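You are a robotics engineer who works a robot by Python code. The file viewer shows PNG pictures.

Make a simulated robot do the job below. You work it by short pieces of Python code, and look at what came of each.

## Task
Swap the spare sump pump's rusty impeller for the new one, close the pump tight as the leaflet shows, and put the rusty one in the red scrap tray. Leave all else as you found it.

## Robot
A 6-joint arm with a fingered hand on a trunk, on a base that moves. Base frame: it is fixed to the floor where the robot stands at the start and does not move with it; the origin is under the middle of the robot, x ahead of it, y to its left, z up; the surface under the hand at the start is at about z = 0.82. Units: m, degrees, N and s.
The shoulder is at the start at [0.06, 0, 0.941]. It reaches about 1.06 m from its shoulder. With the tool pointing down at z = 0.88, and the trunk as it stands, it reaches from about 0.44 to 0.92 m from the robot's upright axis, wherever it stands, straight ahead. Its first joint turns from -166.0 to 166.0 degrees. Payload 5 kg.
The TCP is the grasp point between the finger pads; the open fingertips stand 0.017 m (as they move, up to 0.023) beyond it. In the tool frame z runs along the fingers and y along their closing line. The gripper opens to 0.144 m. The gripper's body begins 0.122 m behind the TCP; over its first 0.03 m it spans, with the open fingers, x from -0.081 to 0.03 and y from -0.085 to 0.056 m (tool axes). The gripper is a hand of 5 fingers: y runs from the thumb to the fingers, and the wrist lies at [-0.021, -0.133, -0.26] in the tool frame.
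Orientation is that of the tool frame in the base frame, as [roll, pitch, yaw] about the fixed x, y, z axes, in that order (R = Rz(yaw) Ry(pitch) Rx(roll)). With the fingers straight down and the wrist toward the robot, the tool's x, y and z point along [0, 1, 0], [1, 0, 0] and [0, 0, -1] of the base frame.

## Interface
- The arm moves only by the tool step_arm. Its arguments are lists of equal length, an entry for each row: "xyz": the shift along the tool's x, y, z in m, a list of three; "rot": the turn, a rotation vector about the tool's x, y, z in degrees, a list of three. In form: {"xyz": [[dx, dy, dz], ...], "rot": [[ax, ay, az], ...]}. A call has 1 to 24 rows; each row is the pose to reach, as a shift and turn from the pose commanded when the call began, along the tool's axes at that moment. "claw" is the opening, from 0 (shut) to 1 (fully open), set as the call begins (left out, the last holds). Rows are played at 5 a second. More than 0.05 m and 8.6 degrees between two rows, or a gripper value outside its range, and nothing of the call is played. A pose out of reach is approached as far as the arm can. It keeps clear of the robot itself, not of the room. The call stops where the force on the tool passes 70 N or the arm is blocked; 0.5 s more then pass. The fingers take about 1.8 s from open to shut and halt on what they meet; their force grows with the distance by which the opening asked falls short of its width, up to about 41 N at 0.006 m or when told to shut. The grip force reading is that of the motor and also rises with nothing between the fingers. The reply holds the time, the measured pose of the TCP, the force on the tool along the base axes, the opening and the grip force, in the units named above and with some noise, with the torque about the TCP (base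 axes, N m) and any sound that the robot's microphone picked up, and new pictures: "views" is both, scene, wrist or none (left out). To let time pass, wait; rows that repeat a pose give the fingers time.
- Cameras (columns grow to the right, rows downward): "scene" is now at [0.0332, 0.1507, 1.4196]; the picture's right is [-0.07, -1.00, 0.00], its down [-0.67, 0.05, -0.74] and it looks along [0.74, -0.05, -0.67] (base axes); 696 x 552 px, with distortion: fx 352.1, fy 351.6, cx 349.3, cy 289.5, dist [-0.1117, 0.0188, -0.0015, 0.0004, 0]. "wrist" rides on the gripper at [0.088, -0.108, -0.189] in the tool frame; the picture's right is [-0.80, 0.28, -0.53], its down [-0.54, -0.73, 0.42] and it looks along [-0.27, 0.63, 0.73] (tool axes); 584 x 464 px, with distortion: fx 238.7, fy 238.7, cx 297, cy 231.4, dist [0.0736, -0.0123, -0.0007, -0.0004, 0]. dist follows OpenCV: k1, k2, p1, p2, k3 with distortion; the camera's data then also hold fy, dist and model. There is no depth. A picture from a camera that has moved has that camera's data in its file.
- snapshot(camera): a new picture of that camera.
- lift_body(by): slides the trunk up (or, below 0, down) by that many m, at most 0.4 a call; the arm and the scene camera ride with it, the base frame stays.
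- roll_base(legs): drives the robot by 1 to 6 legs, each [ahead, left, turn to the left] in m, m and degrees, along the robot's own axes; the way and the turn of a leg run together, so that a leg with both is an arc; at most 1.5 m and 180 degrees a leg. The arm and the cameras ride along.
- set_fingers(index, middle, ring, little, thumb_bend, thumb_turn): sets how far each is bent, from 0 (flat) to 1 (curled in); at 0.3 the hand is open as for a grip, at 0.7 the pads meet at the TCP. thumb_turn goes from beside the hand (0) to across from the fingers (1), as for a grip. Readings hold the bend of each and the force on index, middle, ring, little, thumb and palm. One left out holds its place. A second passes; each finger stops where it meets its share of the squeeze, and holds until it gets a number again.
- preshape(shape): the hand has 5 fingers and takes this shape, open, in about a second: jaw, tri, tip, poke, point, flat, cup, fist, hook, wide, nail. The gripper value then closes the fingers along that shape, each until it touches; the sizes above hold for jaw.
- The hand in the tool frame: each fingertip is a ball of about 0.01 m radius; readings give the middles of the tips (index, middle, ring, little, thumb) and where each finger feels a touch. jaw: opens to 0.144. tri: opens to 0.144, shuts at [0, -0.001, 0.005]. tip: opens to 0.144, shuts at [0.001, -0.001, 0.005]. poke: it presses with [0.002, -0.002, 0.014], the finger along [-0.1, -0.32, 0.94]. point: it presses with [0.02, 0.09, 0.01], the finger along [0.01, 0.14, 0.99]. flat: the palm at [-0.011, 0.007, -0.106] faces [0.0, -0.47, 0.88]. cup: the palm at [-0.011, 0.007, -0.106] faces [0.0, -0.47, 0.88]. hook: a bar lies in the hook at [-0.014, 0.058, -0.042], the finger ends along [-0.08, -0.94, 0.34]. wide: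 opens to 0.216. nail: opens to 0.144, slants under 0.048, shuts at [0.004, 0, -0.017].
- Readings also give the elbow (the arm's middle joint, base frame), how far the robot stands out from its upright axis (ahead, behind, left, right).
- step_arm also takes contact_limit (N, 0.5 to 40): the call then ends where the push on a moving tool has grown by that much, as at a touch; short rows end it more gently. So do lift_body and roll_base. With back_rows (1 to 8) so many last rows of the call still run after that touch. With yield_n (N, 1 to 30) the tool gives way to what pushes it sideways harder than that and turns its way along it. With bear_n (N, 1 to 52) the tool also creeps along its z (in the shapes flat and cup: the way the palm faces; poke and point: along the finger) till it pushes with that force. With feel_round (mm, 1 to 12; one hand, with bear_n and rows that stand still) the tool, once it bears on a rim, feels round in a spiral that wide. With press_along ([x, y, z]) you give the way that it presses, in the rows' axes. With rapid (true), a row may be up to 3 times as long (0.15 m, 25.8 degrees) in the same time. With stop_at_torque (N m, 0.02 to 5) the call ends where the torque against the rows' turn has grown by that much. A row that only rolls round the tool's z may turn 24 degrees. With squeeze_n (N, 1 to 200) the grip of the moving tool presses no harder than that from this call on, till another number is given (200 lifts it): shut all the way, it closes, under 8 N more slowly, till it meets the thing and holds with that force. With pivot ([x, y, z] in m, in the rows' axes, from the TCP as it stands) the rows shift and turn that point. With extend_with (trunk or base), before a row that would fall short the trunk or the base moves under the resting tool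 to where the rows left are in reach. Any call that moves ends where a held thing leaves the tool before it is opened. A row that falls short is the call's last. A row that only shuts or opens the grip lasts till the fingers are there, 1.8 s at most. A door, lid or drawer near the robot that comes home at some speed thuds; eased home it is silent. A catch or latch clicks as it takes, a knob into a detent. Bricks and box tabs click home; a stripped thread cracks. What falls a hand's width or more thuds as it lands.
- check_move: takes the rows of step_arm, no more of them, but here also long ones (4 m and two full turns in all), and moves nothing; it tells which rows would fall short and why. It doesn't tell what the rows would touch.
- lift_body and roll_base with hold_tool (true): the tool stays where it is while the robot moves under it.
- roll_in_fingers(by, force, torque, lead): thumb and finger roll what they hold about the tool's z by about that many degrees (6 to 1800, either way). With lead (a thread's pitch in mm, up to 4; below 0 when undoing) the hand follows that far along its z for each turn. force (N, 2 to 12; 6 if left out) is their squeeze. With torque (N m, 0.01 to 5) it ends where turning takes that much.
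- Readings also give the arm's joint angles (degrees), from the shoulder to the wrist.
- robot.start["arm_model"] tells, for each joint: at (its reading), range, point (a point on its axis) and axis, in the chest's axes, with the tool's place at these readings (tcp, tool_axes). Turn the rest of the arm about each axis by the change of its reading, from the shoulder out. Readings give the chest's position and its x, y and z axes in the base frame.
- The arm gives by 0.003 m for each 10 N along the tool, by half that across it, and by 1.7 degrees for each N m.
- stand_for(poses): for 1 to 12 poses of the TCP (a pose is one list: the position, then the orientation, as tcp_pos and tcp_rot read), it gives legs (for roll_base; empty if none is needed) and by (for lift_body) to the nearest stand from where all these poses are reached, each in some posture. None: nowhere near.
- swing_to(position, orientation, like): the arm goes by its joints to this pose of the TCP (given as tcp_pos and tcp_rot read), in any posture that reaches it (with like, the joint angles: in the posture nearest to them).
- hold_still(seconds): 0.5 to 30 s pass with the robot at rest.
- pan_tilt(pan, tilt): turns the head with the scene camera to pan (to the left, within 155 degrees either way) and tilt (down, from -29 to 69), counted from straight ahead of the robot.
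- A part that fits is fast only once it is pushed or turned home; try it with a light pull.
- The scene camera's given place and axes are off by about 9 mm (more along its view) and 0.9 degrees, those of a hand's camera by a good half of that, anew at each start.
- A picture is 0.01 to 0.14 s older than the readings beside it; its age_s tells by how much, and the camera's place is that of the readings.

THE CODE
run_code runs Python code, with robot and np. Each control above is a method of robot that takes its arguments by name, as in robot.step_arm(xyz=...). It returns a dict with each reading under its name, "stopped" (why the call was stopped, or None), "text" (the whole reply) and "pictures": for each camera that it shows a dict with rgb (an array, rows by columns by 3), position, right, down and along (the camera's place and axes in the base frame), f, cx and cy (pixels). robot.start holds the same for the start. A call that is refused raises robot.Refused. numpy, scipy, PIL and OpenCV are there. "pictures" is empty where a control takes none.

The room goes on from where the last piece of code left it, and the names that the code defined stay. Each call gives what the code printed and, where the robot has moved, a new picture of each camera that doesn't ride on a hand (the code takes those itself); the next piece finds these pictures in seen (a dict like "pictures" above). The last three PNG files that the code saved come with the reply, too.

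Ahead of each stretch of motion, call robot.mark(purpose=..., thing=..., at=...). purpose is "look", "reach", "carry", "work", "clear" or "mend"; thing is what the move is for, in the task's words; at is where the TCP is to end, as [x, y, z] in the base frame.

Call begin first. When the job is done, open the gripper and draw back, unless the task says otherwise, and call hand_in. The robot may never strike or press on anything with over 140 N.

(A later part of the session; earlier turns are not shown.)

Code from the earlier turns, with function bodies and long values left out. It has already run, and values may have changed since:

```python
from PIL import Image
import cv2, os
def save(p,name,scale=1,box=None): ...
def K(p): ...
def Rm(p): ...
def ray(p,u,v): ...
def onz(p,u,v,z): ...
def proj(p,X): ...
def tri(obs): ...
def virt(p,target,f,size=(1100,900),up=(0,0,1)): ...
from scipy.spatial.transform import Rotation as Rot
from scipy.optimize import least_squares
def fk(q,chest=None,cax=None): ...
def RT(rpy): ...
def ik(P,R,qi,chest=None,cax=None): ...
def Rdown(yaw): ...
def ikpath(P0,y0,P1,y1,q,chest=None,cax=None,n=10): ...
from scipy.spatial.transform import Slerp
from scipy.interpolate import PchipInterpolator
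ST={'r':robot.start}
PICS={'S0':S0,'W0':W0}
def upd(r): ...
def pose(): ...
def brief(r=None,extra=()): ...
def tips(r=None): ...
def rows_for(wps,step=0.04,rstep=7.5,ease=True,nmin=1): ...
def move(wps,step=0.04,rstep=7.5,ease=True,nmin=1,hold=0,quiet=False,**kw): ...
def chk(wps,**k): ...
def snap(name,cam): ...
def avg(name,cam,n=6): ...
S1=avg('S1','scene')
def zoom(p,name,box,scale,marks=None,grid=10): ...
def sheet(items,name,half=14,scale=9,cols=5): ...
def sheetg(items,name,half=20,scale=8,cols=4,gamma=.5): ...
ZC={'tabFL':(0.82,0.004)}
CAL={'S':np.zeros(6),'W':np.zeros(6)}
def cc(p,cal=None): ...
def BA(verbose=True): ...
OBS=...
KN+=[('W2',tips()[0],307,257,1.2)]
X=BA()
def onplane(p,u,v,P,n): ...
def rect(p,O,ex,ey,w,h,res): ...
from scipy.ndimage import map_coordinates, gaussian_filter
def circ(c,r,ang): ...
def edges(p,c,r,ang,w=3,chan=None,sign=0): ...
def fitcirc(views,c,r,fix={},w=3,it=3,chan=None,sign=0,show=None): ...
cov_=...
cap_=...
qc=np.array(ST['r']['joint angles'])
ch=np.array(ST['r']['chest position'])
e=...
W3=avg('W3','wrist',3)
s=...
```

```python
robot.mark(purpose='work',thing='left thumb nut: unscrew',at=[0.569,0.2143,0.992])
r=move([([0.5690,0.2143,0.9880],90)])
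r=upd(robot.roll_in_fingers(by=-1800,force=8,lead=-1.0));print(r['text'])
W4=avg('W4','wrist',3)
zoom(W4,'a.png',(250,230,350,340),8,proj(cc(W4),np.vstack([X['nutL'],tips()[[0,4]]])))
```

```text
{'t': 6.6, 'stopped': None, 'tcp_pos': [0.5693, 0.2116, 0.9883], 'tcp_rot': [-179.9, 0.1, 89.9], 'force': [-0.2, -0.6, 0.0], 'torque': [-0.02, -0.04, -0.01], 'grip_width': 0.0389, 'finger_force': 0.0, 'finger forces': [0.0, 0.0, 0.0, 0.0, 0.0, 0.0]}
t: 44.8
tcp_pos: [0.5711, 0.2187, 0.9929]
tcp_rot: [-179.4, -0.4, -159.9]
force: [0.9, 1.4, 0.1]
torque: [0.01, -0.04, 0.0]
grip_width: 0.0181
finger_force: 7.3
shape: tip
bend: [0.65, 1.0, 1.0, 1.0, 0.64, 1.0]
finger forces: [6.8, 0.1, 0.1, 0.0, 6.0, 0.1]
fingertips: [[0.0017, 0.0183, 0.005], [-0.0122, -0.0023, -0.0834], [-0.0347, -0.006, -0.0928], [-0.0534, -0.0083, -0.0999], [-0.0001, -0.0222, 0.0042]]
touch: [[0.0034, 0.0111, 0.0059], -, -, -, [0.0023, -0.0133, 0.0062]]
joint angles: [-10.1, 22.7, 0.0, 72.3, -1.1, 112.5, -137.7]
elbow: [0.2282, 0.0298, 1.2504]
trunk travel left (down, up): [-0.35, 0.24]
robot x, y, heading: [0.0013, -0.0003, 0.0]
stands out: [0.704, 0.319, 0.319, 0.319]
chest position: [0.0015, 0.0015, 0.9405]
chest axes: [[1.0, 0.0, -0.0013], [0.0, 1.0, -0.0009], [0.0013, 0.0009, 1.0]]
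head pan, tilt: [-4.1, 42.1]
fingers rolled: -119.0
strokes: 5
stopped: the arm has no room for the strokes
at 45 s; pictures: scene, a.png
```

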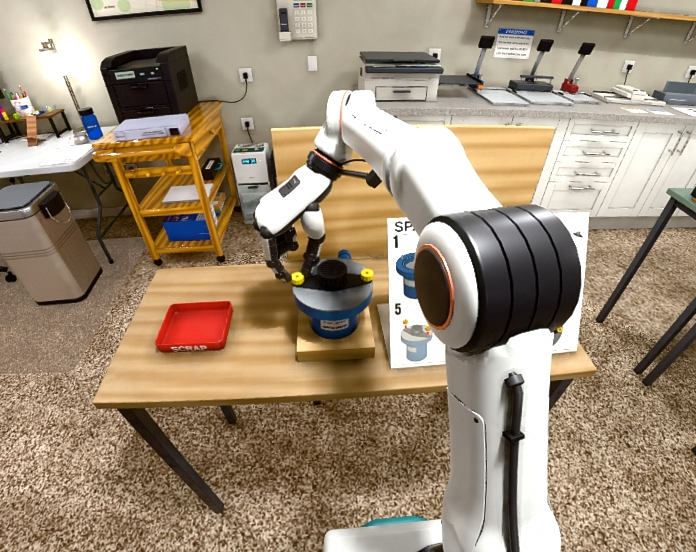

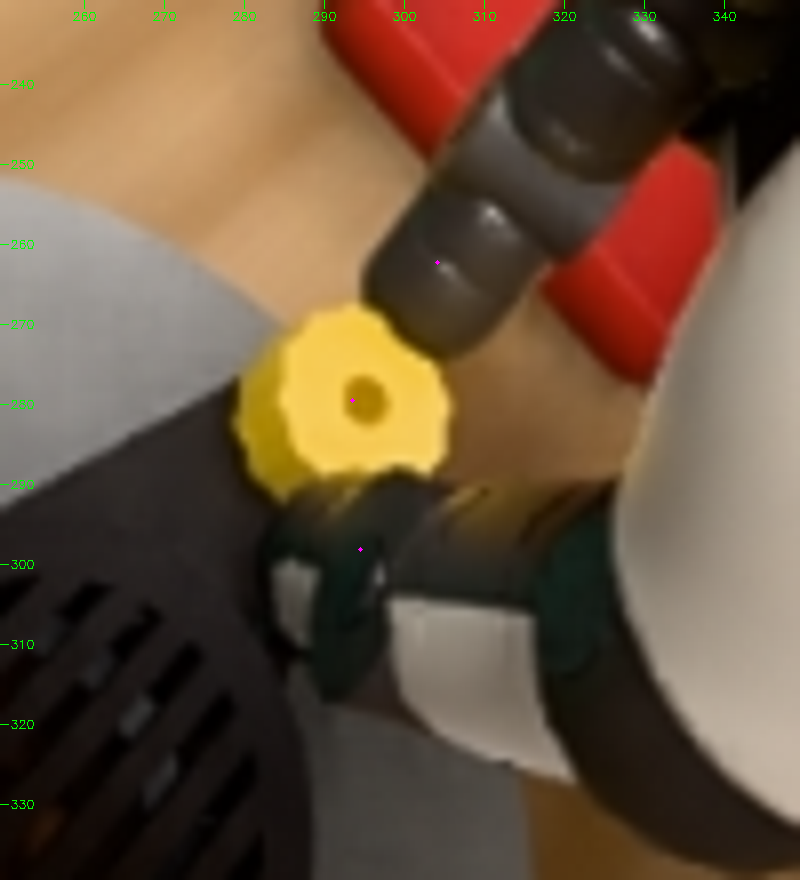

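```python
S3=avg('S3','scene',8)
a=zoom(S1,None,(275,255,325,295),14);b=zoom(S3,None,(275,255,325,295),14)
Image.fromarray(np.hstack([a,b])).save('a.png')
save(W4,'b.png',2)
zoom(S3,'c.png',(240,150,400,340),6)
```

```text
at 45 s; pictures: a.png, b.png, c.png
```

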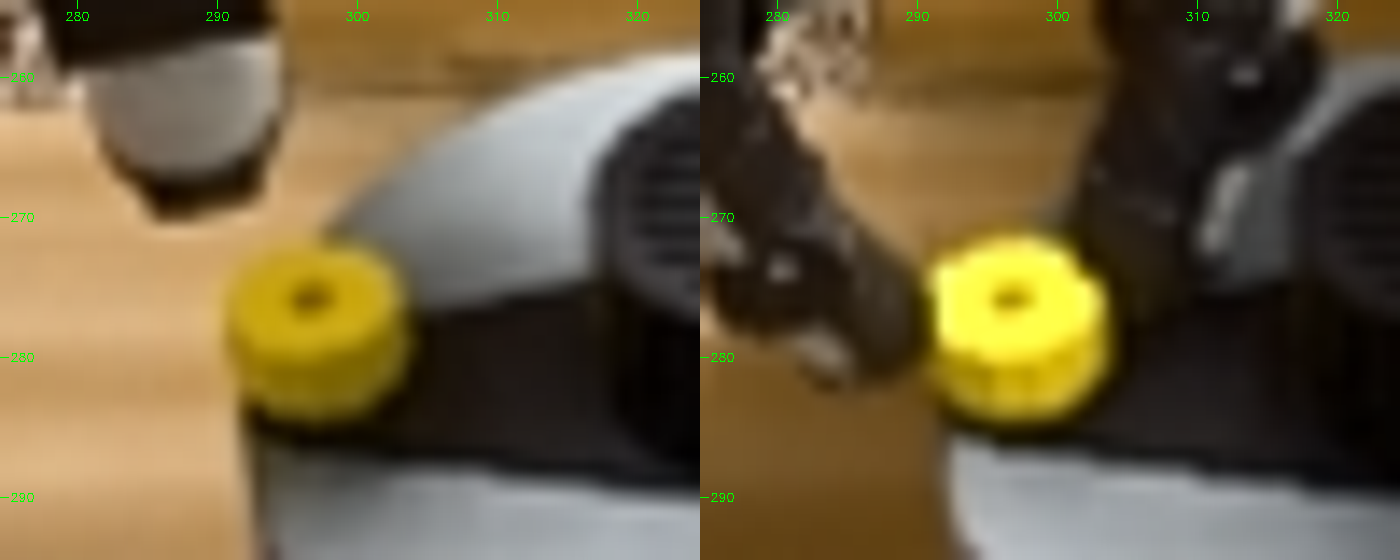

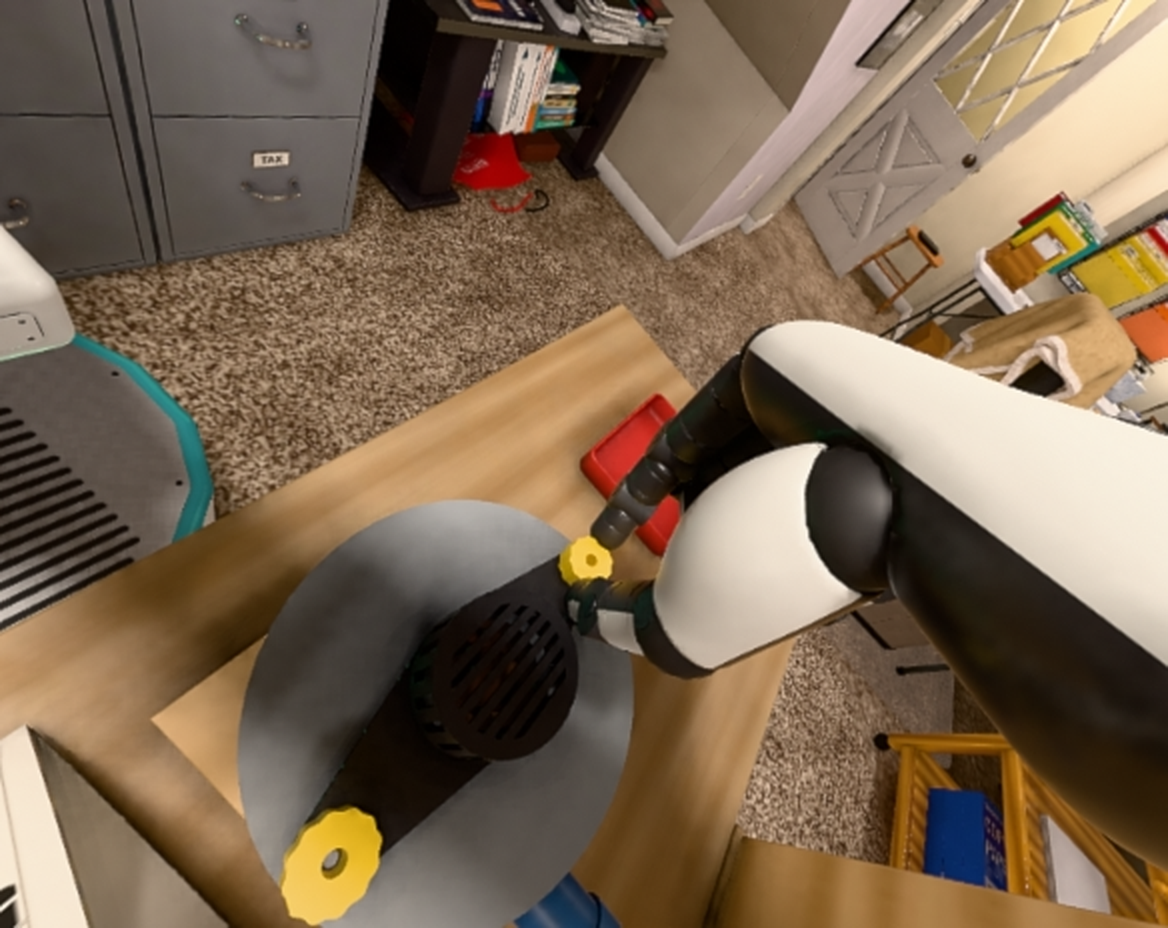

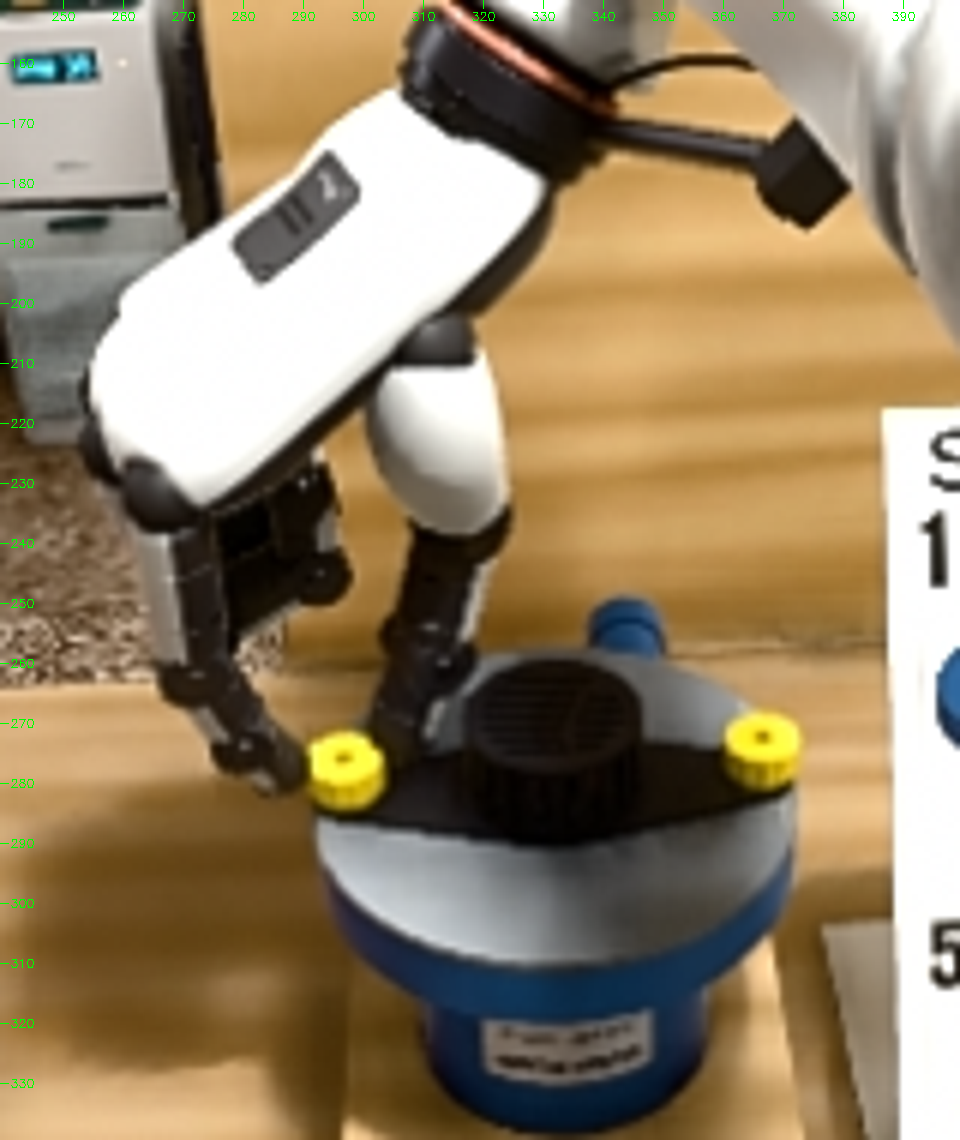

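```python
it=[('nutL','W4',295,279.5),('nutR','W4',167.3,429.5),('blkNR','W4',75.5,359),('leafBL','W4',13,363),('tabNL','W4',311,152),('tabNL','S3',94,403),('tabNL','W0',1,257),('leafTL','S3',386.5,217.7),('wheel','W4',440,370.5),('leafBR','S3',578,351),('leafTR','S3',589,212),('tabNR','S3',596,371),('partTL','S3',270,128),('partTR','S3',556,127)]
sheet(it,'a.png');os.remove('b.png');os.remove('c.png')
print(proj(cc(W4),[X['nutR'],X['blkNR'],X['leafBL'],X['wheel'],X['wheel2']]))
print(robot.check_move(xyz=[[0,0,0]],rot=[[0,0,0]]))
```

```text
[[162.8428 429.4188]
 [ 70.367  356.3993]
 [  5.9143 360.8234]
 [427.8037 440.8598]
 [437.607  371.6979]]
{'stopped': None, 'text': 'every row is in reach\nfingertips at the last pose, as now bent (base frame): [[0.564, 0.234, 0.987], [0.583, 0.22, 1.076], [0.606, 0.226, 1.086], [0.623, 0.23, 1.093], [0.579, 0.197, 0.989]]', 'every row is in reach': '', 'fingertips at the last pose, as now bent (base frame)': [[0.564, 0.234, 0.987], [0.583, 0.22, 1.076], [0.606, 0.226, 1.086], [0.623, 0.23, 1.093], [0.579, 0.197, 0.989]], 'pictures': {}}
at 45 s; pictures: scene, a.png
```

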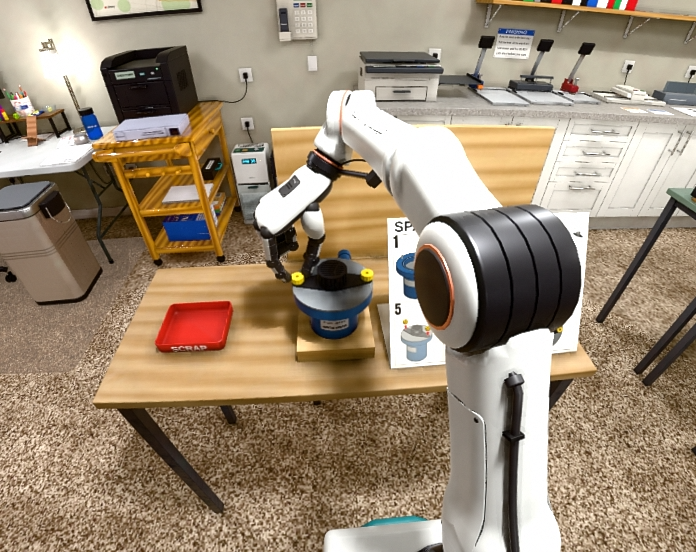

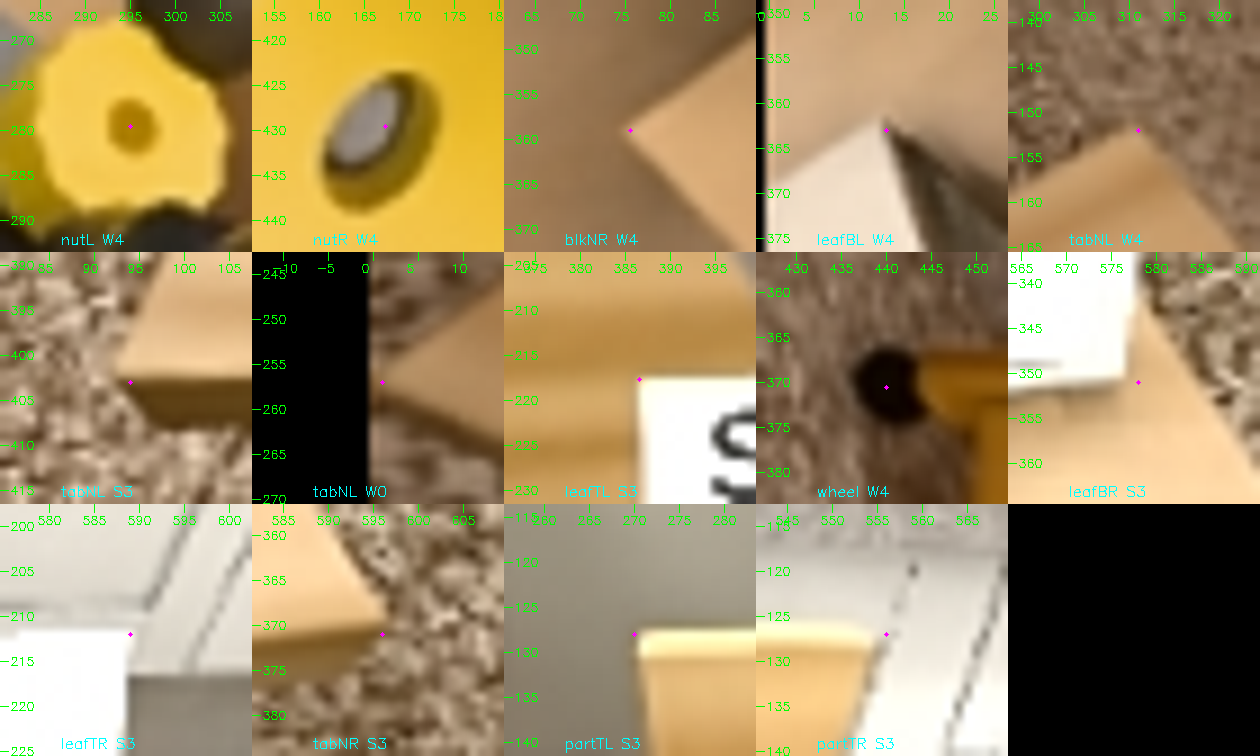

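```python
OBS+=[('nutL','W4',295.3,279.6),('nutR','W4',166.8,431.3),('blkNR','W4',75.3,358.9),('leafBL','W4',12.5,361.6),('tabNL','W4',310.7,151.5),('tabNL','S3',92.3,402.4),('tabNL','W0',0.6,257.2),('wheel2','W4',440.3,370.3),('partTL','S3',270.3,129.5),('nutL','W3',303,280.2)]
ZC['tabNL']=(0.82,0.004)
KN+=[('W4',tips()[0],303.8,265,1.5)]
def BA(verbose=True,sp=.0005,sr=.15):
    names=sorted({o[0] for o in OBS});X0=[tri([(cc(pn),u,v) for n,pn,u,v in OBS if n==nm])[0] for nm in names]
    vs=sorted({o[1] for o in OBS if o[1][0]=='W'});nv=len(vs);o=12+6*nv
    def cam(x,pn):
        cal={'S':x[:6],'W':x[6:12]+(x[12+6*vs.index(pn):18+6*vs.index(pn)] if pn in vs else 0)};return cc(pn,cal)
    def f(x):
        X=dict(zip(names,x[o:].reshape(-1,3)));C={};C0={}
        def g(pn):
            if pn not in C: C[pn]=cam(x,pn)
            return C[pn]
        def g0(pn):
            if pn not in C0: C0[pn]=cc(pn,{'S':x[:6],'W':x[6:12]})
            return C0[pn]
        r=[(proj(g(pn),X[n])[0]-[u,v])/0.45 for n,pn,u,v in OBS]+[(proj(g0(pn),P)[0]-[u,v])/s for pn,P,u,v,s in KN]
        r+=[x[:3]/.007,x[3:6]/np.radians(.6),x[6:9]/.004,x[9:12]/np.radians(.4)]+[[(X[n][2]-z)/s] for n,(z,s) in ZC.items()]
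        r+=[(x[12:o].reshape(-1,6)/np.r_[[sp]*3,[np.radians(sr)]*3]).ravel()]
        return np.concatenate(r)
    s=least_squares(f,np.r_[CAL['S'],CAL['W'],np.zeros(6*nv),np.ravel(X0)],loss='soft_l1',f_scale=2,x_scale=.01)
    CAL['S']=s.x[:6];CAL['W']=s.x[6:12];X=dict(zip(names,s.x[o:].reshape(-1,3)))
    sd=np.sqrt(np.diag(np.linalg.inv(s.jac.T@s.jac)))
    if verbose:
        for k in CAL: print(k,CAL[k][:3]*1000,np.degrees(CAL[k][3:]))
        for i,pn in enumerate(vs): y=s.x[12+6*i:18+6*i];print(pn,(y[:3]*1000).round(1),np.degrees(y[3:]).round(2))
        for i,n in enumerate(names): print(n,X[n],(sd[o+3*i:o+3+3*i]*1000).round(1),[(pn,(proj(cam(s.x,pn),X[n])[0]-[u,v]).round(1).tolist()) for m,pn,u,v in OBS if m==n])
        print([(pn,(proj(cc(pn),P)[0]-[u,v]).round(1).tolist()) for pn,P,u,v,s in KN])
    return X
X=BA()
KEY='fingertips at the last pose, as now bent (base frame)'
def ft(d):
    r=robot.check_move(xyz=[list(map(float,d))],rot=[[0,0,0]]);return np.array(r[KEY]) if KEY in r else None
def cmdpose():
    P,R=pose();F=np.array(ST['r']['fingertips'])
    a=ft([0,0,0]);ax=[]
    for d in np.eye(3)*.25:
        ax.append((ft(d)-ft(-d)).mean(0)/.5)
    u,_,vt=np.linalg.svd(np.array(ax).T);Rc=u@vt
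    Pc=(a-F@Rc.T).mean(0)
    return Pc,Rc
Pc,Rc=cmdpose();print(Pc,Rot.from_matrix(Rc).as_euler('xyz',degrees=True),ST['r']['tcp_pos'],ST['r']['tcp_rot'])
```

```text
S [-3.2864 -2.2176  1.0895] [-0.1923 -0.1816 -0.2641]
W [-7.0206  3.3006 -5.3096] [-0.1851 -0.1147 -0.0781]
W0 [0.  0.1 0. ] [-0.11 -0.01  0.04]
W1 [-0.3 -0.2  0.2] [-0.03  0.11  0.08]
W2 [ 0.  -0.2  0.1] [-0.09  0.02 -0.01]
W3 [-0.1  0.2 -0. ] [ 0.09  0.05 -0.01]
W4 [-0.1 -0.2 -0.3] [-0.02 -0.03 -0.11]
blkNL [0.4875 0.2271 0.8524] [1.1 0.9 2.3] [('S1', [-0.0, 0.1]), ('W1', [-0.1, -0.2]), ('W0', [0.2, 0.2])]
blkNR [0.4879 0.0673 0.8528] [1.1 1.2 1.8] [('S1', [0.1, 0.1]), ('W1', [-0.1, -0.3]), ('W2', [0.1, -0.3]), ('W4', [-0.3, -0.3])]
leafBL [0.4537 0.038  0.8232] [1.2 1.4 2. ] [('S1', [-0.3, 0.0]), ('W1', [0.3, 0.1]), ('W0', [0.0, -0.4]), ('W2', [-0.3, 0.2]), ('W4', [-0.0, 0.1])]
lf1 [0.5874 0.0224 1.0554] [1.4 1.7 1.3] [('S1', [-0.0, 0.0]), ('W2', [0.0, -0.0])]
lfNut [ 0.5191 -0.0555  0.9353] [1.6 2.  1.7] [('S1', [-0.0, 0.1]), ('W2', [0.0, -0.0])]
nutL [0.5682 0.2154 0.9844] [0.6 0.6 1.1] [('S1', [-0.1, -0.2]), ('W1', [-0.1, -0.0]), ('W0', [-0.0, 0.2]), ('W2', [0.1, 0.1]), ('W4', [0.2, 0.1]), ('W3', [-0.1, 0.2])]
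nutR [0.5681 0.0791 0.9844] [0.9 1.1 1.3] [('S1', [0.1, 0.0]), ('W2', [0.0, -0.2]), ('W4', [-0.1, -0.0])]
partTL [0.853  0.2671 1.1775] [4.  1.5 1.5] [('W1', [-0.3, 0.0]), ('W0', [0.1, 0.2]), ('S3', [0.0, -0.6])]
sign [ 2.7193 -1.0481  1.2748] [35.9 21.3  5.9] [('S1', [0.0, 0.0]), ('W1', [0.1, 0.1]), ('W0', [-0.1, -0.1])]
tabFL [0.83   0.6362 0.822 ] [3.7 2.5 3.1] [('S1', [0.7, -0.2]), ('W1', [-0.0, -0.0]), ('W0', [-0.4, -0.0])]
tabNL [0.4087 0.6409 0.8158] [2.  2.  2.3] [('W4', [0.2, -0.2]), ('S3', [0.1, 0.0]), ('W0', [-0.0, 0.0])]
wheel [1.9932 0.883  0.0034] [40.8 14.6 32.3] [('S1', [-0.1, 0.1]), ('W1', [-0.0, 0.1]), ('W0', [0.1, -0.1])]
wheel2 [1.98   1.3155 0.012 ] [26.5 16.8 21.6] [('S1', [-0.2, 0.3]), ('W1', [-0.0, 0.1]), ('W0', [0.3, -0.1]), ('W4', [0.1, 0.0])]
[('W0', [0.4, 0.1]), ('W0', [-0.1, 1.4]), ('W0', [-0.4, 1.0]), ('W1', [0.3, 0.9]), ('W1', [3.4, -0.4]), ('S0', [-0.4, 0.4]), ('S0', [-0.2, 0.8]), ('S0', [-0.4, 0.6]), ('S0', [-0.3, -0.4]), ('S1', [0.8, -1.1]), ('W2', [1.0, 0.1]), ('W4', [0.7, -2.0])]
[0.571  0.2177 0.9929] [-179.3615   -0.2833 -159.6425] [0.5711, 0.2187, 0.9929] [-179.4, -0.4, -159.9]
at 45 s; pictures: scene
```

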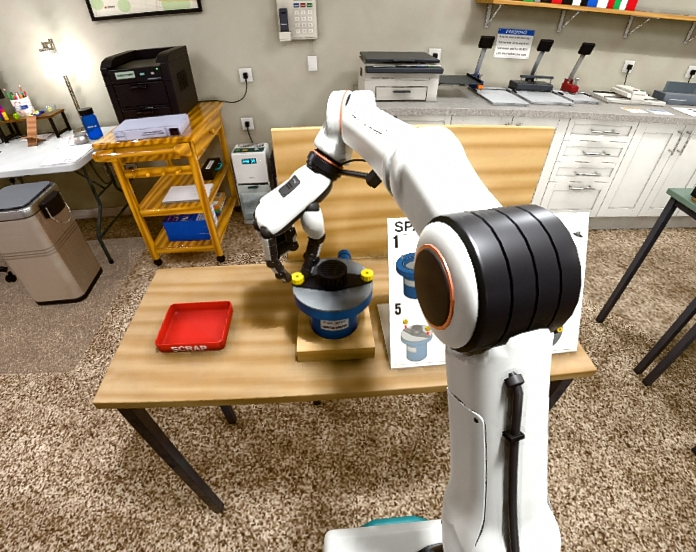

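```python
def rows_for(wps,step=0.04,rstep=7.5,ease=True,nmin=1,maxd=0.0495,maxr=8.5):
    P0,R0=cmdpose();Ps=[P0];Rs=[R0]
    for w in wps:
        Ps.append(np.array(w[0],float));x=w[1] if len(w)>1 else None
        Rs.append(Rs[-1] if x is None else (Rdown(x) if np.isscalar(x) else np.array(x)))
    Ps=np.array(Ps);rr=Rot.from_matrix(Rs)
    st=np.broadcast_to(step,len(wps))
    c=[max(np.linalg.norm(Ps[i+1]-Ps[i])/st[i],np.degrees((rr[i].inv()*rr[i+1]).magnitude())/rstep,1e-3) for i in range(len(Ps)-1)]
    s=np.r_[0,np.cumsum(c)]
    fp=PchipInterpolator(s,Ps) if len(Ps)>2 else (lambda t:Ps[0]+np.outer(t/s[-1],Ps[1]-Ps[0]))
    sl=Slerp(s,rr)
    n=max(nmin,int(np.ceil(s[-1]+(1 if ease and s[-1]>1 else 0))))
    while True:
        w=np.ones(n)
        if ease and n>2: w[0]=w[-1]=.5
        t=np.minimum(np.cumsum(w)/w.sum()*s[-1],s[-1])
        P=fp(t);R=sl(t)
        dP=np.linalg.norm(np.diff(np.vstack([P0,P]),axis=0),axis=1).max()
        Ra=Rot.concatenate([rr[0],R]);dR=np.degrees((Ra[:-1].inv()*Ra[1:]).magnitude()).max()
        if dP<maxd and dR<maxr: break
        n+=1
    xyz=((P-P0)@R0);rot=np.degrees((rr[0].inv()*R).as_rotvec())
    return xyz.tolist(),np.atleast_2d(rot).tolist()
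def move(wps,step=0.04,rstep=7.5,ease=True,nmin=1,hold=0,pre=0,quiet=False,maxr=8.5,**kw):
    xyz,rot=rows_for(wps,step,rstep,ease,nmin,maxr=maxr)
    xyz=[[0,0,0]]*pre+xyz+[xyz[-1]]*hold;rot=[[0,0,0]]*pre+rot+[rot[-1]]*hold
    assert len(xyz)<=24,len(xyz)
    kw.setdefault('views','none')
    r=upd(robot.step_arm(xyz=xyz,rot=rot,**kw))
    if not quiet: brief(r)
    return r
NL=np.array([0.5682,0.2154,0.9844]);NR=np.array([0.5681,0.0791,0.9844])
robot.mark(purpose='mend',thing='left thumb nut: take it anew, centred',at=[0.5682,0.2154,0.9865])
r=move([([0.570,0.217,1.015],198),([0.569,0.216,1.016],150),([NL[0],NL[1],0.997],75)],step=0.012,rstep=8,pre=1,claw=0.22)
r=move([([NL[0]+.0008,NL[1],0.9868],65)],step=0.006,contact_limit=4)
print(cmdpose()[0])
robot.mark(purpose='work',thing='left thumb nut: unscrew',at=[0.5682,0.2154,0.987])
r=upd(robot.roll_in_fingers(by=-75,force=10,lead=-1.0));print(r['text'])
W5=avg('W5','wrist',3)
zoom(W5,'a.png',(250,230,350,340),8,proj(cc(W5),np.vstack([NL,tips()[[0,4]]])))
```

```text
{'t': 50.6, 'stopped': None, 'tcp_pos': [0.5675, 0.2166, 0.9961], 'tcp_rot': [179.8, 0.2, 75.1], 'force': [-0.2, 0.1, 0.6], 'torque': [0.03, 0.02, 0.03], 'grip_width': 0.03, 'finger_force': 0.1, 'finger forces': [0.1, 0.0, 0.1, 0.0, 0.0, 0.0]}
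{'t': 51.7, 'stopped': None, 'tcp_pos': [0.5702, 0.2156, 0.9852], 'tcp_rot': [179.8, 0.1, 64.8], 'force': [0.4, 0.0, 0.0], 'torque': [-0.02, -0.08, 0.01], 'grip_width': 0.03, 'finger_force': 0.1, 'finger forces': [0.6, 0.0, 0.1, 0.0, 0.0, 0.0]}
[0.5692 0.2153 0.9869]
t: 71.1
tcp_pos: [0.5664, 0.2152, 0.9885]
tcp_rot: [-179.5, -0.3, 139.3]
force: [-0.5, -0.3, 0.7]
mean force: [0.15, 0.43, -0.21]
torque: [0.02, 0.03, 0.04]
grip_width: 0.0475
finger_force: 0.1
shape: tip
bend: [0.56, 0.93, 0.95, 0.96, 0.57, 1.0]
finger forces: [0.0, 0.0, 0.0, 0.1, 0.0, 0.0]
fingertips: [[0.0004, 0.0341, 0.0052], [-0.0114, -0.0059, -0.0671], [-0.0347, -0.0096, -0.0781], [-0.0512, -0.0121, -0.0878], [-0.0003, -0.0353, 0.0036]]
joint angles: [-12.9, 0.2, 0.0, 101.5, 11.4, 59.5, -64.5]
elbow: [0.0996, 0.0079, 1.2954]
trunk travel left (down, up): [-0.35, 0.24]
robot x, y, heading: [0.0013, -0.0003, 0.0]
stands out: [0.657, 0.319, 0.319, 0.319]
chest position: [0.0007, 0.0013, 0.942]
chest axes: [[1.0, 0.0, -0.0007], [0.0, 1.0, -0.0008], [0.0007, 0.0008, 1.0]]
head pan, tilt: [-4.1, 42.1]
fingers rolled: -75.0
strokes: 2
at 71 s; pictures: scene, a.png
```

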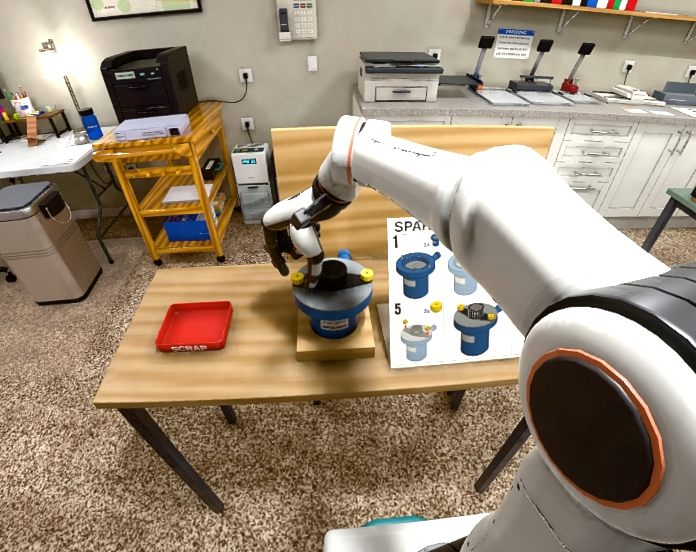

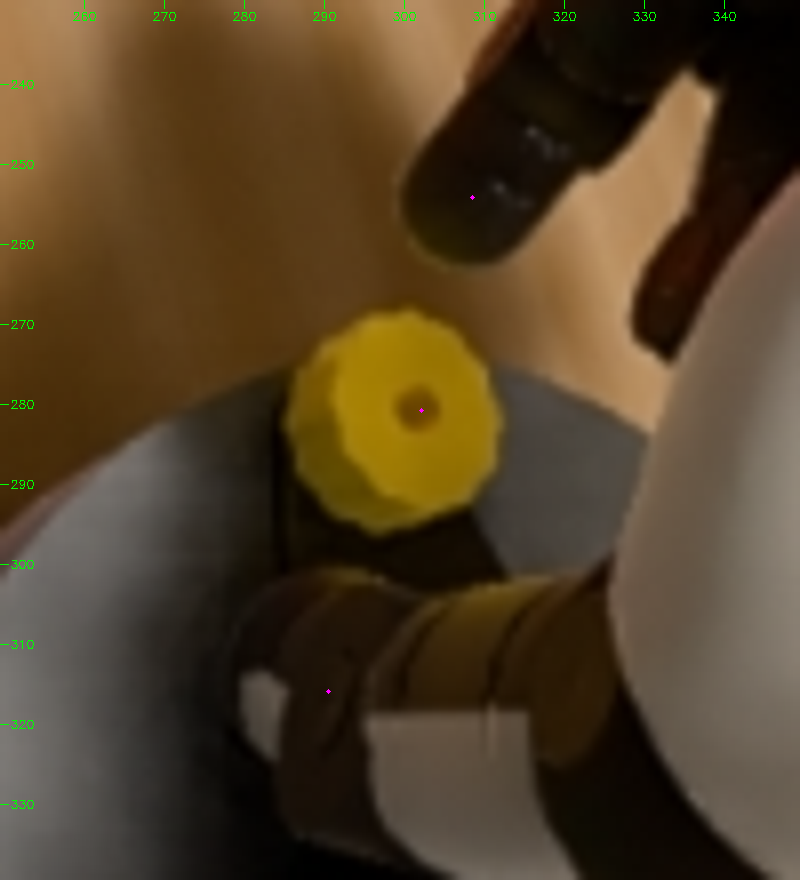

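```python
p=cc('W4');h=onz(p,166.8,431.3,0.9844);print(h)
for z in (.9844,.982,.98,.978,.976,.974,.972): print(z,proj(p,[h[0],h[1],z]))
q=np.vstack([proj(p,circ([h[0],h[1],z],r,np.arange(0,360,20.))) for z,r in((.9844,.012),(.9844,.0032),(.970,.012))])
zoom(W4,'a.png',(130,395,200,464),14,q)
def nutfit(p,c,z=None):
    # brightness centroid of the hole near the predicted place
    u,v=proj(p,c)[0];im=p['rgb'].astype(float)[...,:2].sum(2)
    for _ in range(4):
        uu,vv=np.meshgrid(np.arange(int(u)-6,int(u)+8),np.arange(int(v)-6,int(v)+8));d=np.hypot(uu-u,vv-v);I=im[vv,uu]
        bg=np.median(I[(d>4.2)&(d<6)]);w=np.clip(bg*.95-I,0,None)*(d<4.8)
        u,v=(w*uu).sum()/w.sum(),(w*vv).sum()/w.sum()
    return u,v
def onaxis(p,u,v,xy):
    zs=np.arange(.95,1.06,.0001);q=proj(p,np.c_[np.full(len(zs),xy[0]),np.full(len(zs),xy[1]),zs]);d=np.linalg.norm(q-[u,v],axis=1);return zs[d.argmin()],d.min()
def knurl(p,c):
    a=np.arange(0,360,2.);q=proj(p,circ(c,.0112,a));im=p['rgb'].astype(float);y=im[...,0]+im[...,1]-2*im[...,2]
    I=map_coordinates(y,[q[:,1],q[:,0]],order=1);I=I-gaussian_filter(I,6,mode='wrap');I=np.clip(I,-25,25)
    out={}
    for n in (10,12,14,16):
        F=(I*np.exp(1j*n*np.radians(a))).mean();out[n]=(round(abs(F),1),round(np.degrees(np.angle(F))/n%(360/n),1))
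    return out
for n in ('W2','W3','W4','W5'):
    p=cc(n);u,v=nutfit(p,NL);print(n,u,v,onaxis(p,u,v,NL),knurl(p,onz(p,u,v,.9844)))
```

```text
[0.5685 0.0792 0.9844]
0.9844 [[166.8 431.3]]
0.982 [[166.2174 430.6057]]
0.98 [[165.7424 430.0399]]
0.978 [[165.2767 429.4854]]
0.976 [[164.8199 428.9419]]
0.974 [[164.3719 428.409 ]]
0.972 [[163.9324 427.8865]]
W2 284.0084039174166 287.88552143991535 (np.float64(0.9838999999999962), np.float64(0.6586982562831833)) {10: (np.float64(0.3), np.float64(5.7)), 12: (np.float64(1.5), np.float64(0.4)), 14: (np.float64(0.2), np.float64(19.9)), 16: (np.float64(0.3), np.float64(20.7))}
W3 303.1791394544756 280.5803688052248 (np.float64(0.985499999999996), np.float64(0.10946678476812241)) {10: (np.float64(0.7), np.float64(7.6)), 12: (np.float64(1.6), np.float64(29.5)), 14: (np.float64(0.3), np.float64(19.9)), 16: (np.float64(0.2), np.float64(1.5))}
W4 295.221824686941 279.6236786469345 (np.float64(0.9838999999999962), np.float64(0.12205324484502178)) {10: (np.float64(1.4), np.float64(7.2)), 12: (np.float64(0.8), np.float64(3.0)), 14: (np.float64(0.8), np.float64(19.2)), 16: (np.float64(0.4), np.float64(5.3))}
W5 301.7621240024555 280.6666666666667 (np.float64(0.9837999999999962), np.float64(0.308234429772664)) {10: (np.float64(0.9), np.float64(19.3)), 12: (np.float64(2.1), np.float64(12.7)), 14: (np.float64(0.1), np.float64(10.1)), 16: (np.float64(0.1), np.float64(20.1))}
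at 71 s; pictures: a.png
```

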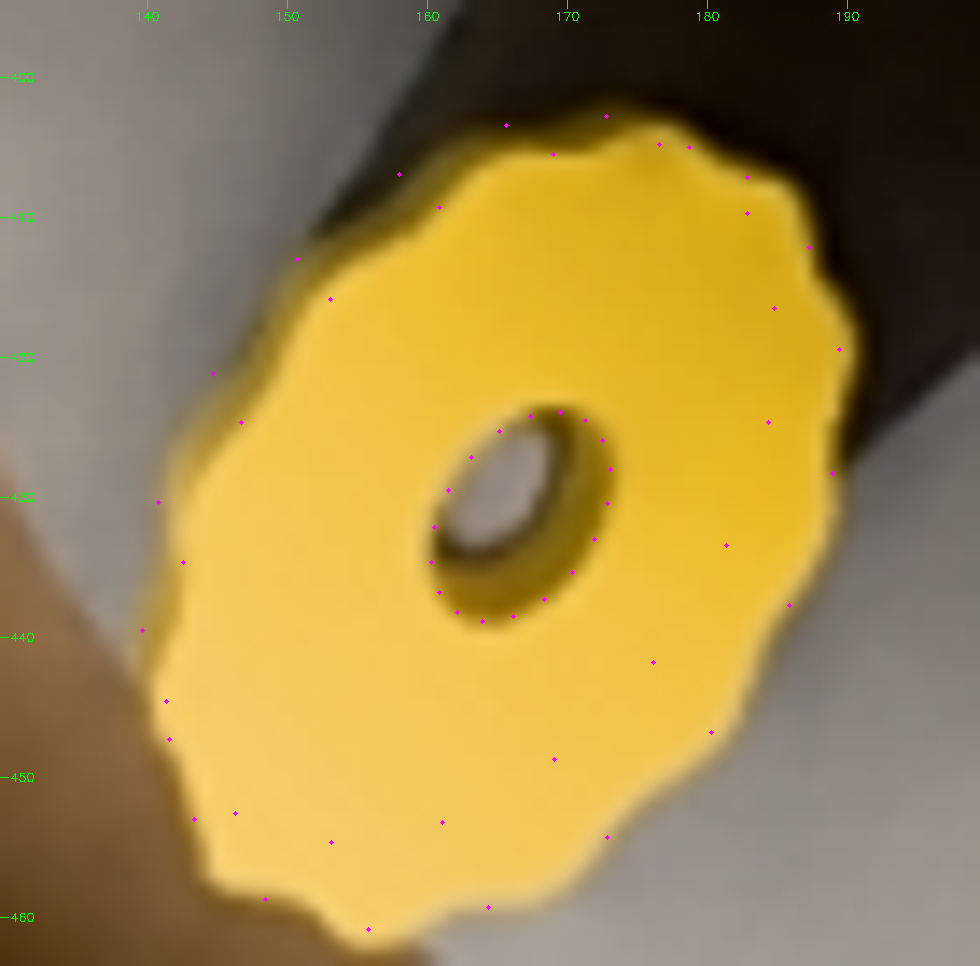

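```python
OFF=np.array([0.0003,-0.0010,0.0])   # middle of the pinch in the tool frame
def tcp_for(c,z,yaw): P=np.array([c[0],c[1],z])-Rdown(yaw)@OFF;return P
def turn(c,z0,z1,y0,y1,claw,pre=1,dps=15,extra=(),**kw):
    P0,R0=cmdpose();n=max(2,int(np.ceil(abs(y1-y0)/dps))+1);w=np.ones(n);w[0]=w[-1]=.5;t=np.cumsum(w)/w.sum()
    L=[(tcp_for(c,z0+(z1-z0)*a,y0+(y1-y0)*a),y0+(y1-y0)*a) for a in t]+[(tcp_for(c,z,y1),y1) for z in extra]
    xyz=[[0,0,0]]*pre+[((P-P0)@R0).tolist() for P,y in L]
    rot=[[0,0,0]]*pre+[np.degrees(Rot.from_matrix(R0.T@Rdown(y)).as_rotvec()).tolist() for P,y in L]
    kw.setdefault('views','none')
    if dps>8: kw['rapid']=True
    return upd(robot.step_arm(xyz=xyz,rot=rot,claw=claw,**kw))
def yawnow(): return ST['r']['tcp_rot'][2]
def nutz(c,z):
    p=cc(avg('tmp','wrist',2));u,v=nutfit(p,[c[0],c[1],z]);zz,d=onaxis(p,u,v,c)
    return round(zz,4),round(d,1),knurl(p,onz(p,u,v,zz))[12][1]
def rep(r): print(r['t'],r['stopped'],r['tcp_pos'],r['tcp_rot'][2],'F',r['force'],'Tz',r['torque'][2],'w',r['grip_width'],r['finger forces'][0],r['finger forces'][4],r.get('sound',''))
robot.mark(purpose='work',thing='left thumb nut: unscrew',at=[0.5682,0.2154,0.990])
zt=0.9872
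for i in range(3):
    r=turn(NL,zt,zt,yawnow(),45,0.22,pre=1 if i else 0);rep(r)
    r=turn(NL,zt,zt+.0003,45,150,0.0,squeeze_n=14);rep(r);zt+=.0003
    print('   nut',nutz(NL,.985))
    if r['stopped']: break
print(r['text'])
zoom(PICS['tmp'],'a.png',(250,230,350,340),8,proj(cc('tmp'),np.vstack([NL,tips()[[0,4]]])))
```

```text
73.5 stopped in row 8: the held thing left the tool; the commanded pose is now the measured one [0.5671, 0.2152, 0.9879] 50.0 F [0.3, -0.3, -0.1] Tz 0.03 w 0.0289 0.0 0.0 
76.5 None [0.5676, 0.2173, 0.9878] 150.1 F [-4.4, 0.6, 3.4] Tz -0.05 w 0.0179 12.8 18.1 
   nut (np.float64(0.9862), np.float64(1.1), np.float64(25.9))
80.7 None [0.5693, 0.2147, 0.9872] 44.8 F [0.7, -0.2, 2.5] Tz 0.02 w 0.0304 2.0 0.1 
83.9 None [0.567, 0.2171, 0.9886] 150.1 F [-0.5, 1.1, 1.0] Tz -0.01 w 0.017 14.3 12.7 
   nut (np.float64(0.9853), np.float64(0.4), np.float64(11.1))
87.2 None [0.5682, 0.2144, 0.9876] 45.0 F [-0.6, -0.4, 0.5] Tz -0.01 w 0.0343 0.1 0.1 
90.4 None [0.5671, 0.2168, 0.9889] 149.9 F [-2.8, -0.1, -0.3] Tz 0.0 w 0.022 10.9 14.7 
   nut (np.float64(0.9856), np.float64(0.5), np.float64(28.9))
t: 90.4
tcp_pos: [0.5671, 0.2168, 0.9889]
tcp_rot: [-180.0, 0.1, 149.9]
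force: [-2.8, -0.1, -0.3]
torque: [-0.04, 0.05, 0.0]
grip_width: 0.022
finger_force: 13.5
shape: tip
bend: [0.66, 1.0, 1.0, 1.0, 0.64, 1.0]
finger forces: [10.9, 0.1, 0.0, 0.0, 14.7, 0.0]
fingertips: [[0.0028, 0.0173, 0.0049], [-0.0121, -0.003, -0.0841], [-0.0344, -0.0077, -0.0922], [-0.0525, -0.0075, -0.1], [0.002, -0.0211, 0.0037]]
touch: [[0.0004, 0.0101, 0.0043], -, -, -, [0.001, -0.0143, 0.0041]]
joint angles: [-11.1, 2.9, 0.0, 98.6, 14.7, 66.5, -80.0]
elbow: [0.1169, 0.0084, 1.2917]
joints allow a turn about the tool's z of: [170.0, -70.0]
trunk travel left (down, up): [-0.35, 0.24]
robot x, y, heading: [0.0012, -0.0003, 0.0]
stands out: [0.66, 0.319, 0.319, 0.319]
chest position: [0.0006, 0.0012, 0.9419]
chest axes: [[1.0, 0.0, -0.0007], [0.0, 1.0, -0.0007], [0.0007, 0.0007, 1.0]]
head pan, tilt: [-4.1, 42.1]
at 90 s; pictures: scene, a.png
```

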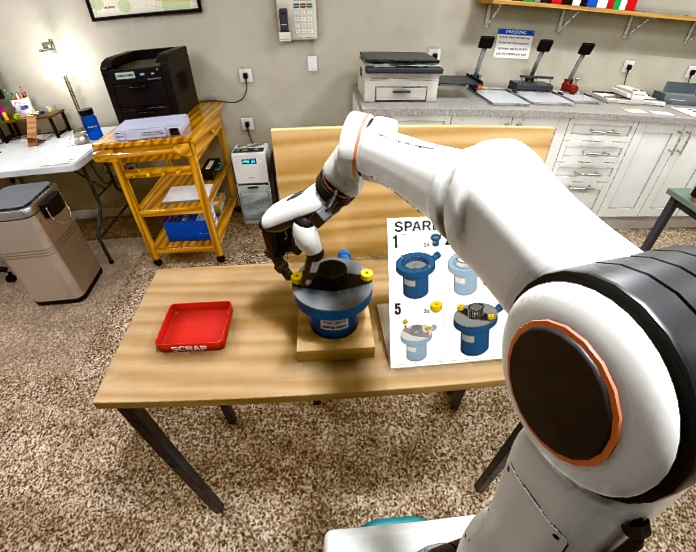

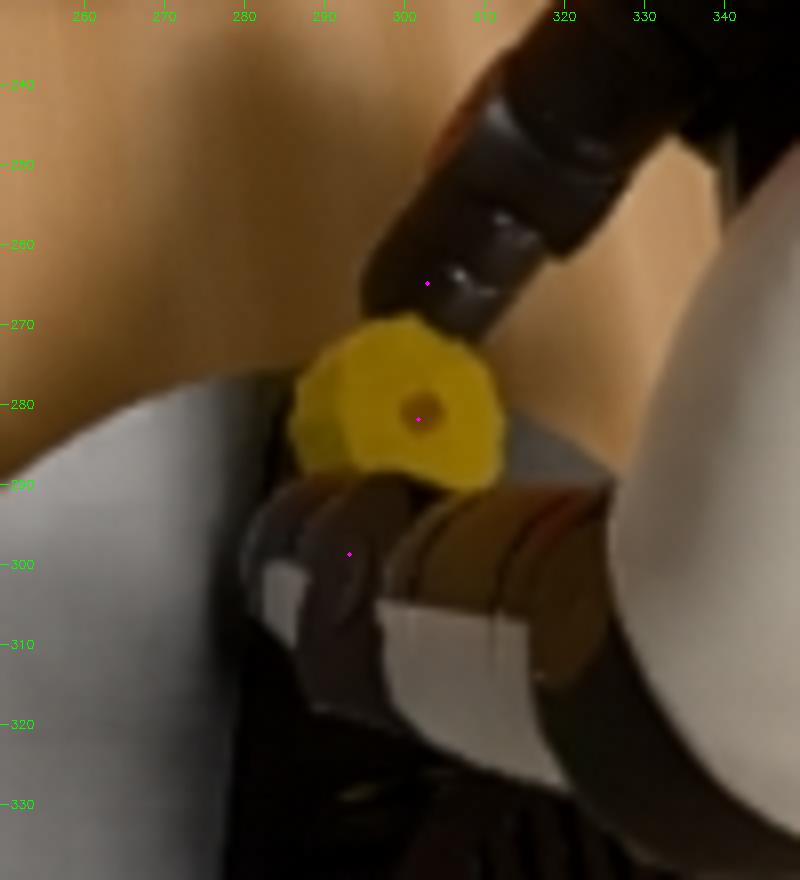

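```python
zt=0.9888;tot=495
def undo(c,y0,y1,n,pull_from):
    global zt,tot
    for i in range(n):
        r=turn(c,cmdpose()[0][2],zt,yawnow()+360*round((y1-yawnow())/360),y0,0.25);rep(r)
        tot+=y1-y0;pull=tot>=pull_from
        r=turn(c,zt,zt+.0003,y0,y1,0.0,squeeze_n=14,extra=[zt+.003]*2 if pull else ());rep(r);zt+=.0003
        nz=nutz(c,.9844+tot/360*.001+(.0013 if pull else 0));print('   total',tot,'nut',nz,'expected',round(.9844+tot/360*.001,4))
        if r['stopped']: return False
        if pull and r['force'][2]>-1.5: return True
    return False
print(undo(NL,45,150,7,1000))
zoom(PICS['tmp'],'a.png',(250,230,350,340),8,proj(cc('tmp'),np.vstack([NL,tips()[[0,4]]])))
S=avg('S4','scene');zoom(S,'b.png',(265,245,335,305),12)
```

```text
94.8 None [0.5685, 0.2161, 0.9888] 44.9 F [-0.5, -0.5, 0.1] Tz 0.02 w 0.038 0.0 0.0 
98.0 None [0.5684, 0.2163, 0.9885] 150.1 F [-2.1, -0.2, -0.3] Tz 0.01 w 0.0221 11.2 12.9 
   total 600 nut (np.float64(0.984), np.float64(1.1), np.float64(8.0)) expected 0.9861
101.5 None [0.5678, 0.2145, 0.9893] 45.0 F [-1.6, -1.2, 1.0] Tz 0.0 w 0.0368 0.1 0.0 
104.9 None [0.5676, 0.2167, 0.9903] 149.8 F [-3.2, 1.0, 0.1] Tz 0.01 w 0.02 13.0 13.3 
   total 705 nut (np.float64(0.9854), np.float64(0.1), np.float64(14.0)) expected 0.9864
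108.2 None [0.5696, 0.2141, 0.9901] 44.7 F [0.0, -0.4, 1.1] Tz -0.01 w 0.0377 0.0 0.0 
111.4 None [0.5683, 0.2159, 0.9892] 149.9 F [-3.2, 1.9, 1.3] Tz -0.04 w 0.0204 12.9 12.4 
   total 810 nut (np.float64(0.9859), np.float64(1.1), np.float64(26.9)) expected 0.9867
115.1 None [0.5695, 0.2148, 0.9907] 45.0 F [-0.7, 0.0, -0.3] Tz 0.01 w 0.0384 0.0 0.1 
118.9 None [0.5676, 0.2166, 0.9897] 150.0 F [-0.8, 2.1, -0.6] Tz 0.0 w 0.0199 12.9 11.2 
   total 915 nut (np.float64(0.986), np.float64(0.7), np.float64(8.6)) expected 0.9869
122.3 None [0.5697, 0.214, 0.9897] 45.0 F [-0.4, 0.1, -0.8] Tz 0.01 w 0.0363 0.0 0.0 
125.7 None [0.5676, 0.2163, 0.9909] 149.8 F [-2.5, 1.0, -4.6] Tz -0.01 w 0.0194 11.8 12.0 
   total 1020 nut (np.float64(0.986), np.float64(0.3), np.float64(15.1)) expected 0.9872
129.5 None [0.5673, 0.2141, 0.9915] 44.7 F [-0.5, 0.2, 1.1] Tz 0.01 w 0.0354 0.0 0.0 
132.9 None [0.5678, 0.2168, 0.9931] 150.1 F [-1.4, 1.1, -4.3] Tz -0.04 w 0.0209 11.4 11.7 
   total 1125 nut (np.float64(0.9866), np.float64(1.3), np.float64(3.3)) expected 0.9875
136.8 None [0.5693, 0.2148, 0.9905] 45.1 F [-0.8, 0.4, 0.1] Tz 0.0 w 0.0354 0.0 0.0 
140.3 None [0.5676, 0.2171, 0.991] 149.9 F [-1.7, 2.3, -5.1] Tz -0.01 w 0.0187 12.9 11.4 
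   total 1230 nut (np.float64(0.9867), np.float64(0.1), np.float64(11.2)) expected 0.9878
False
at 140 s; pictures: scene, a.png, b.png
```

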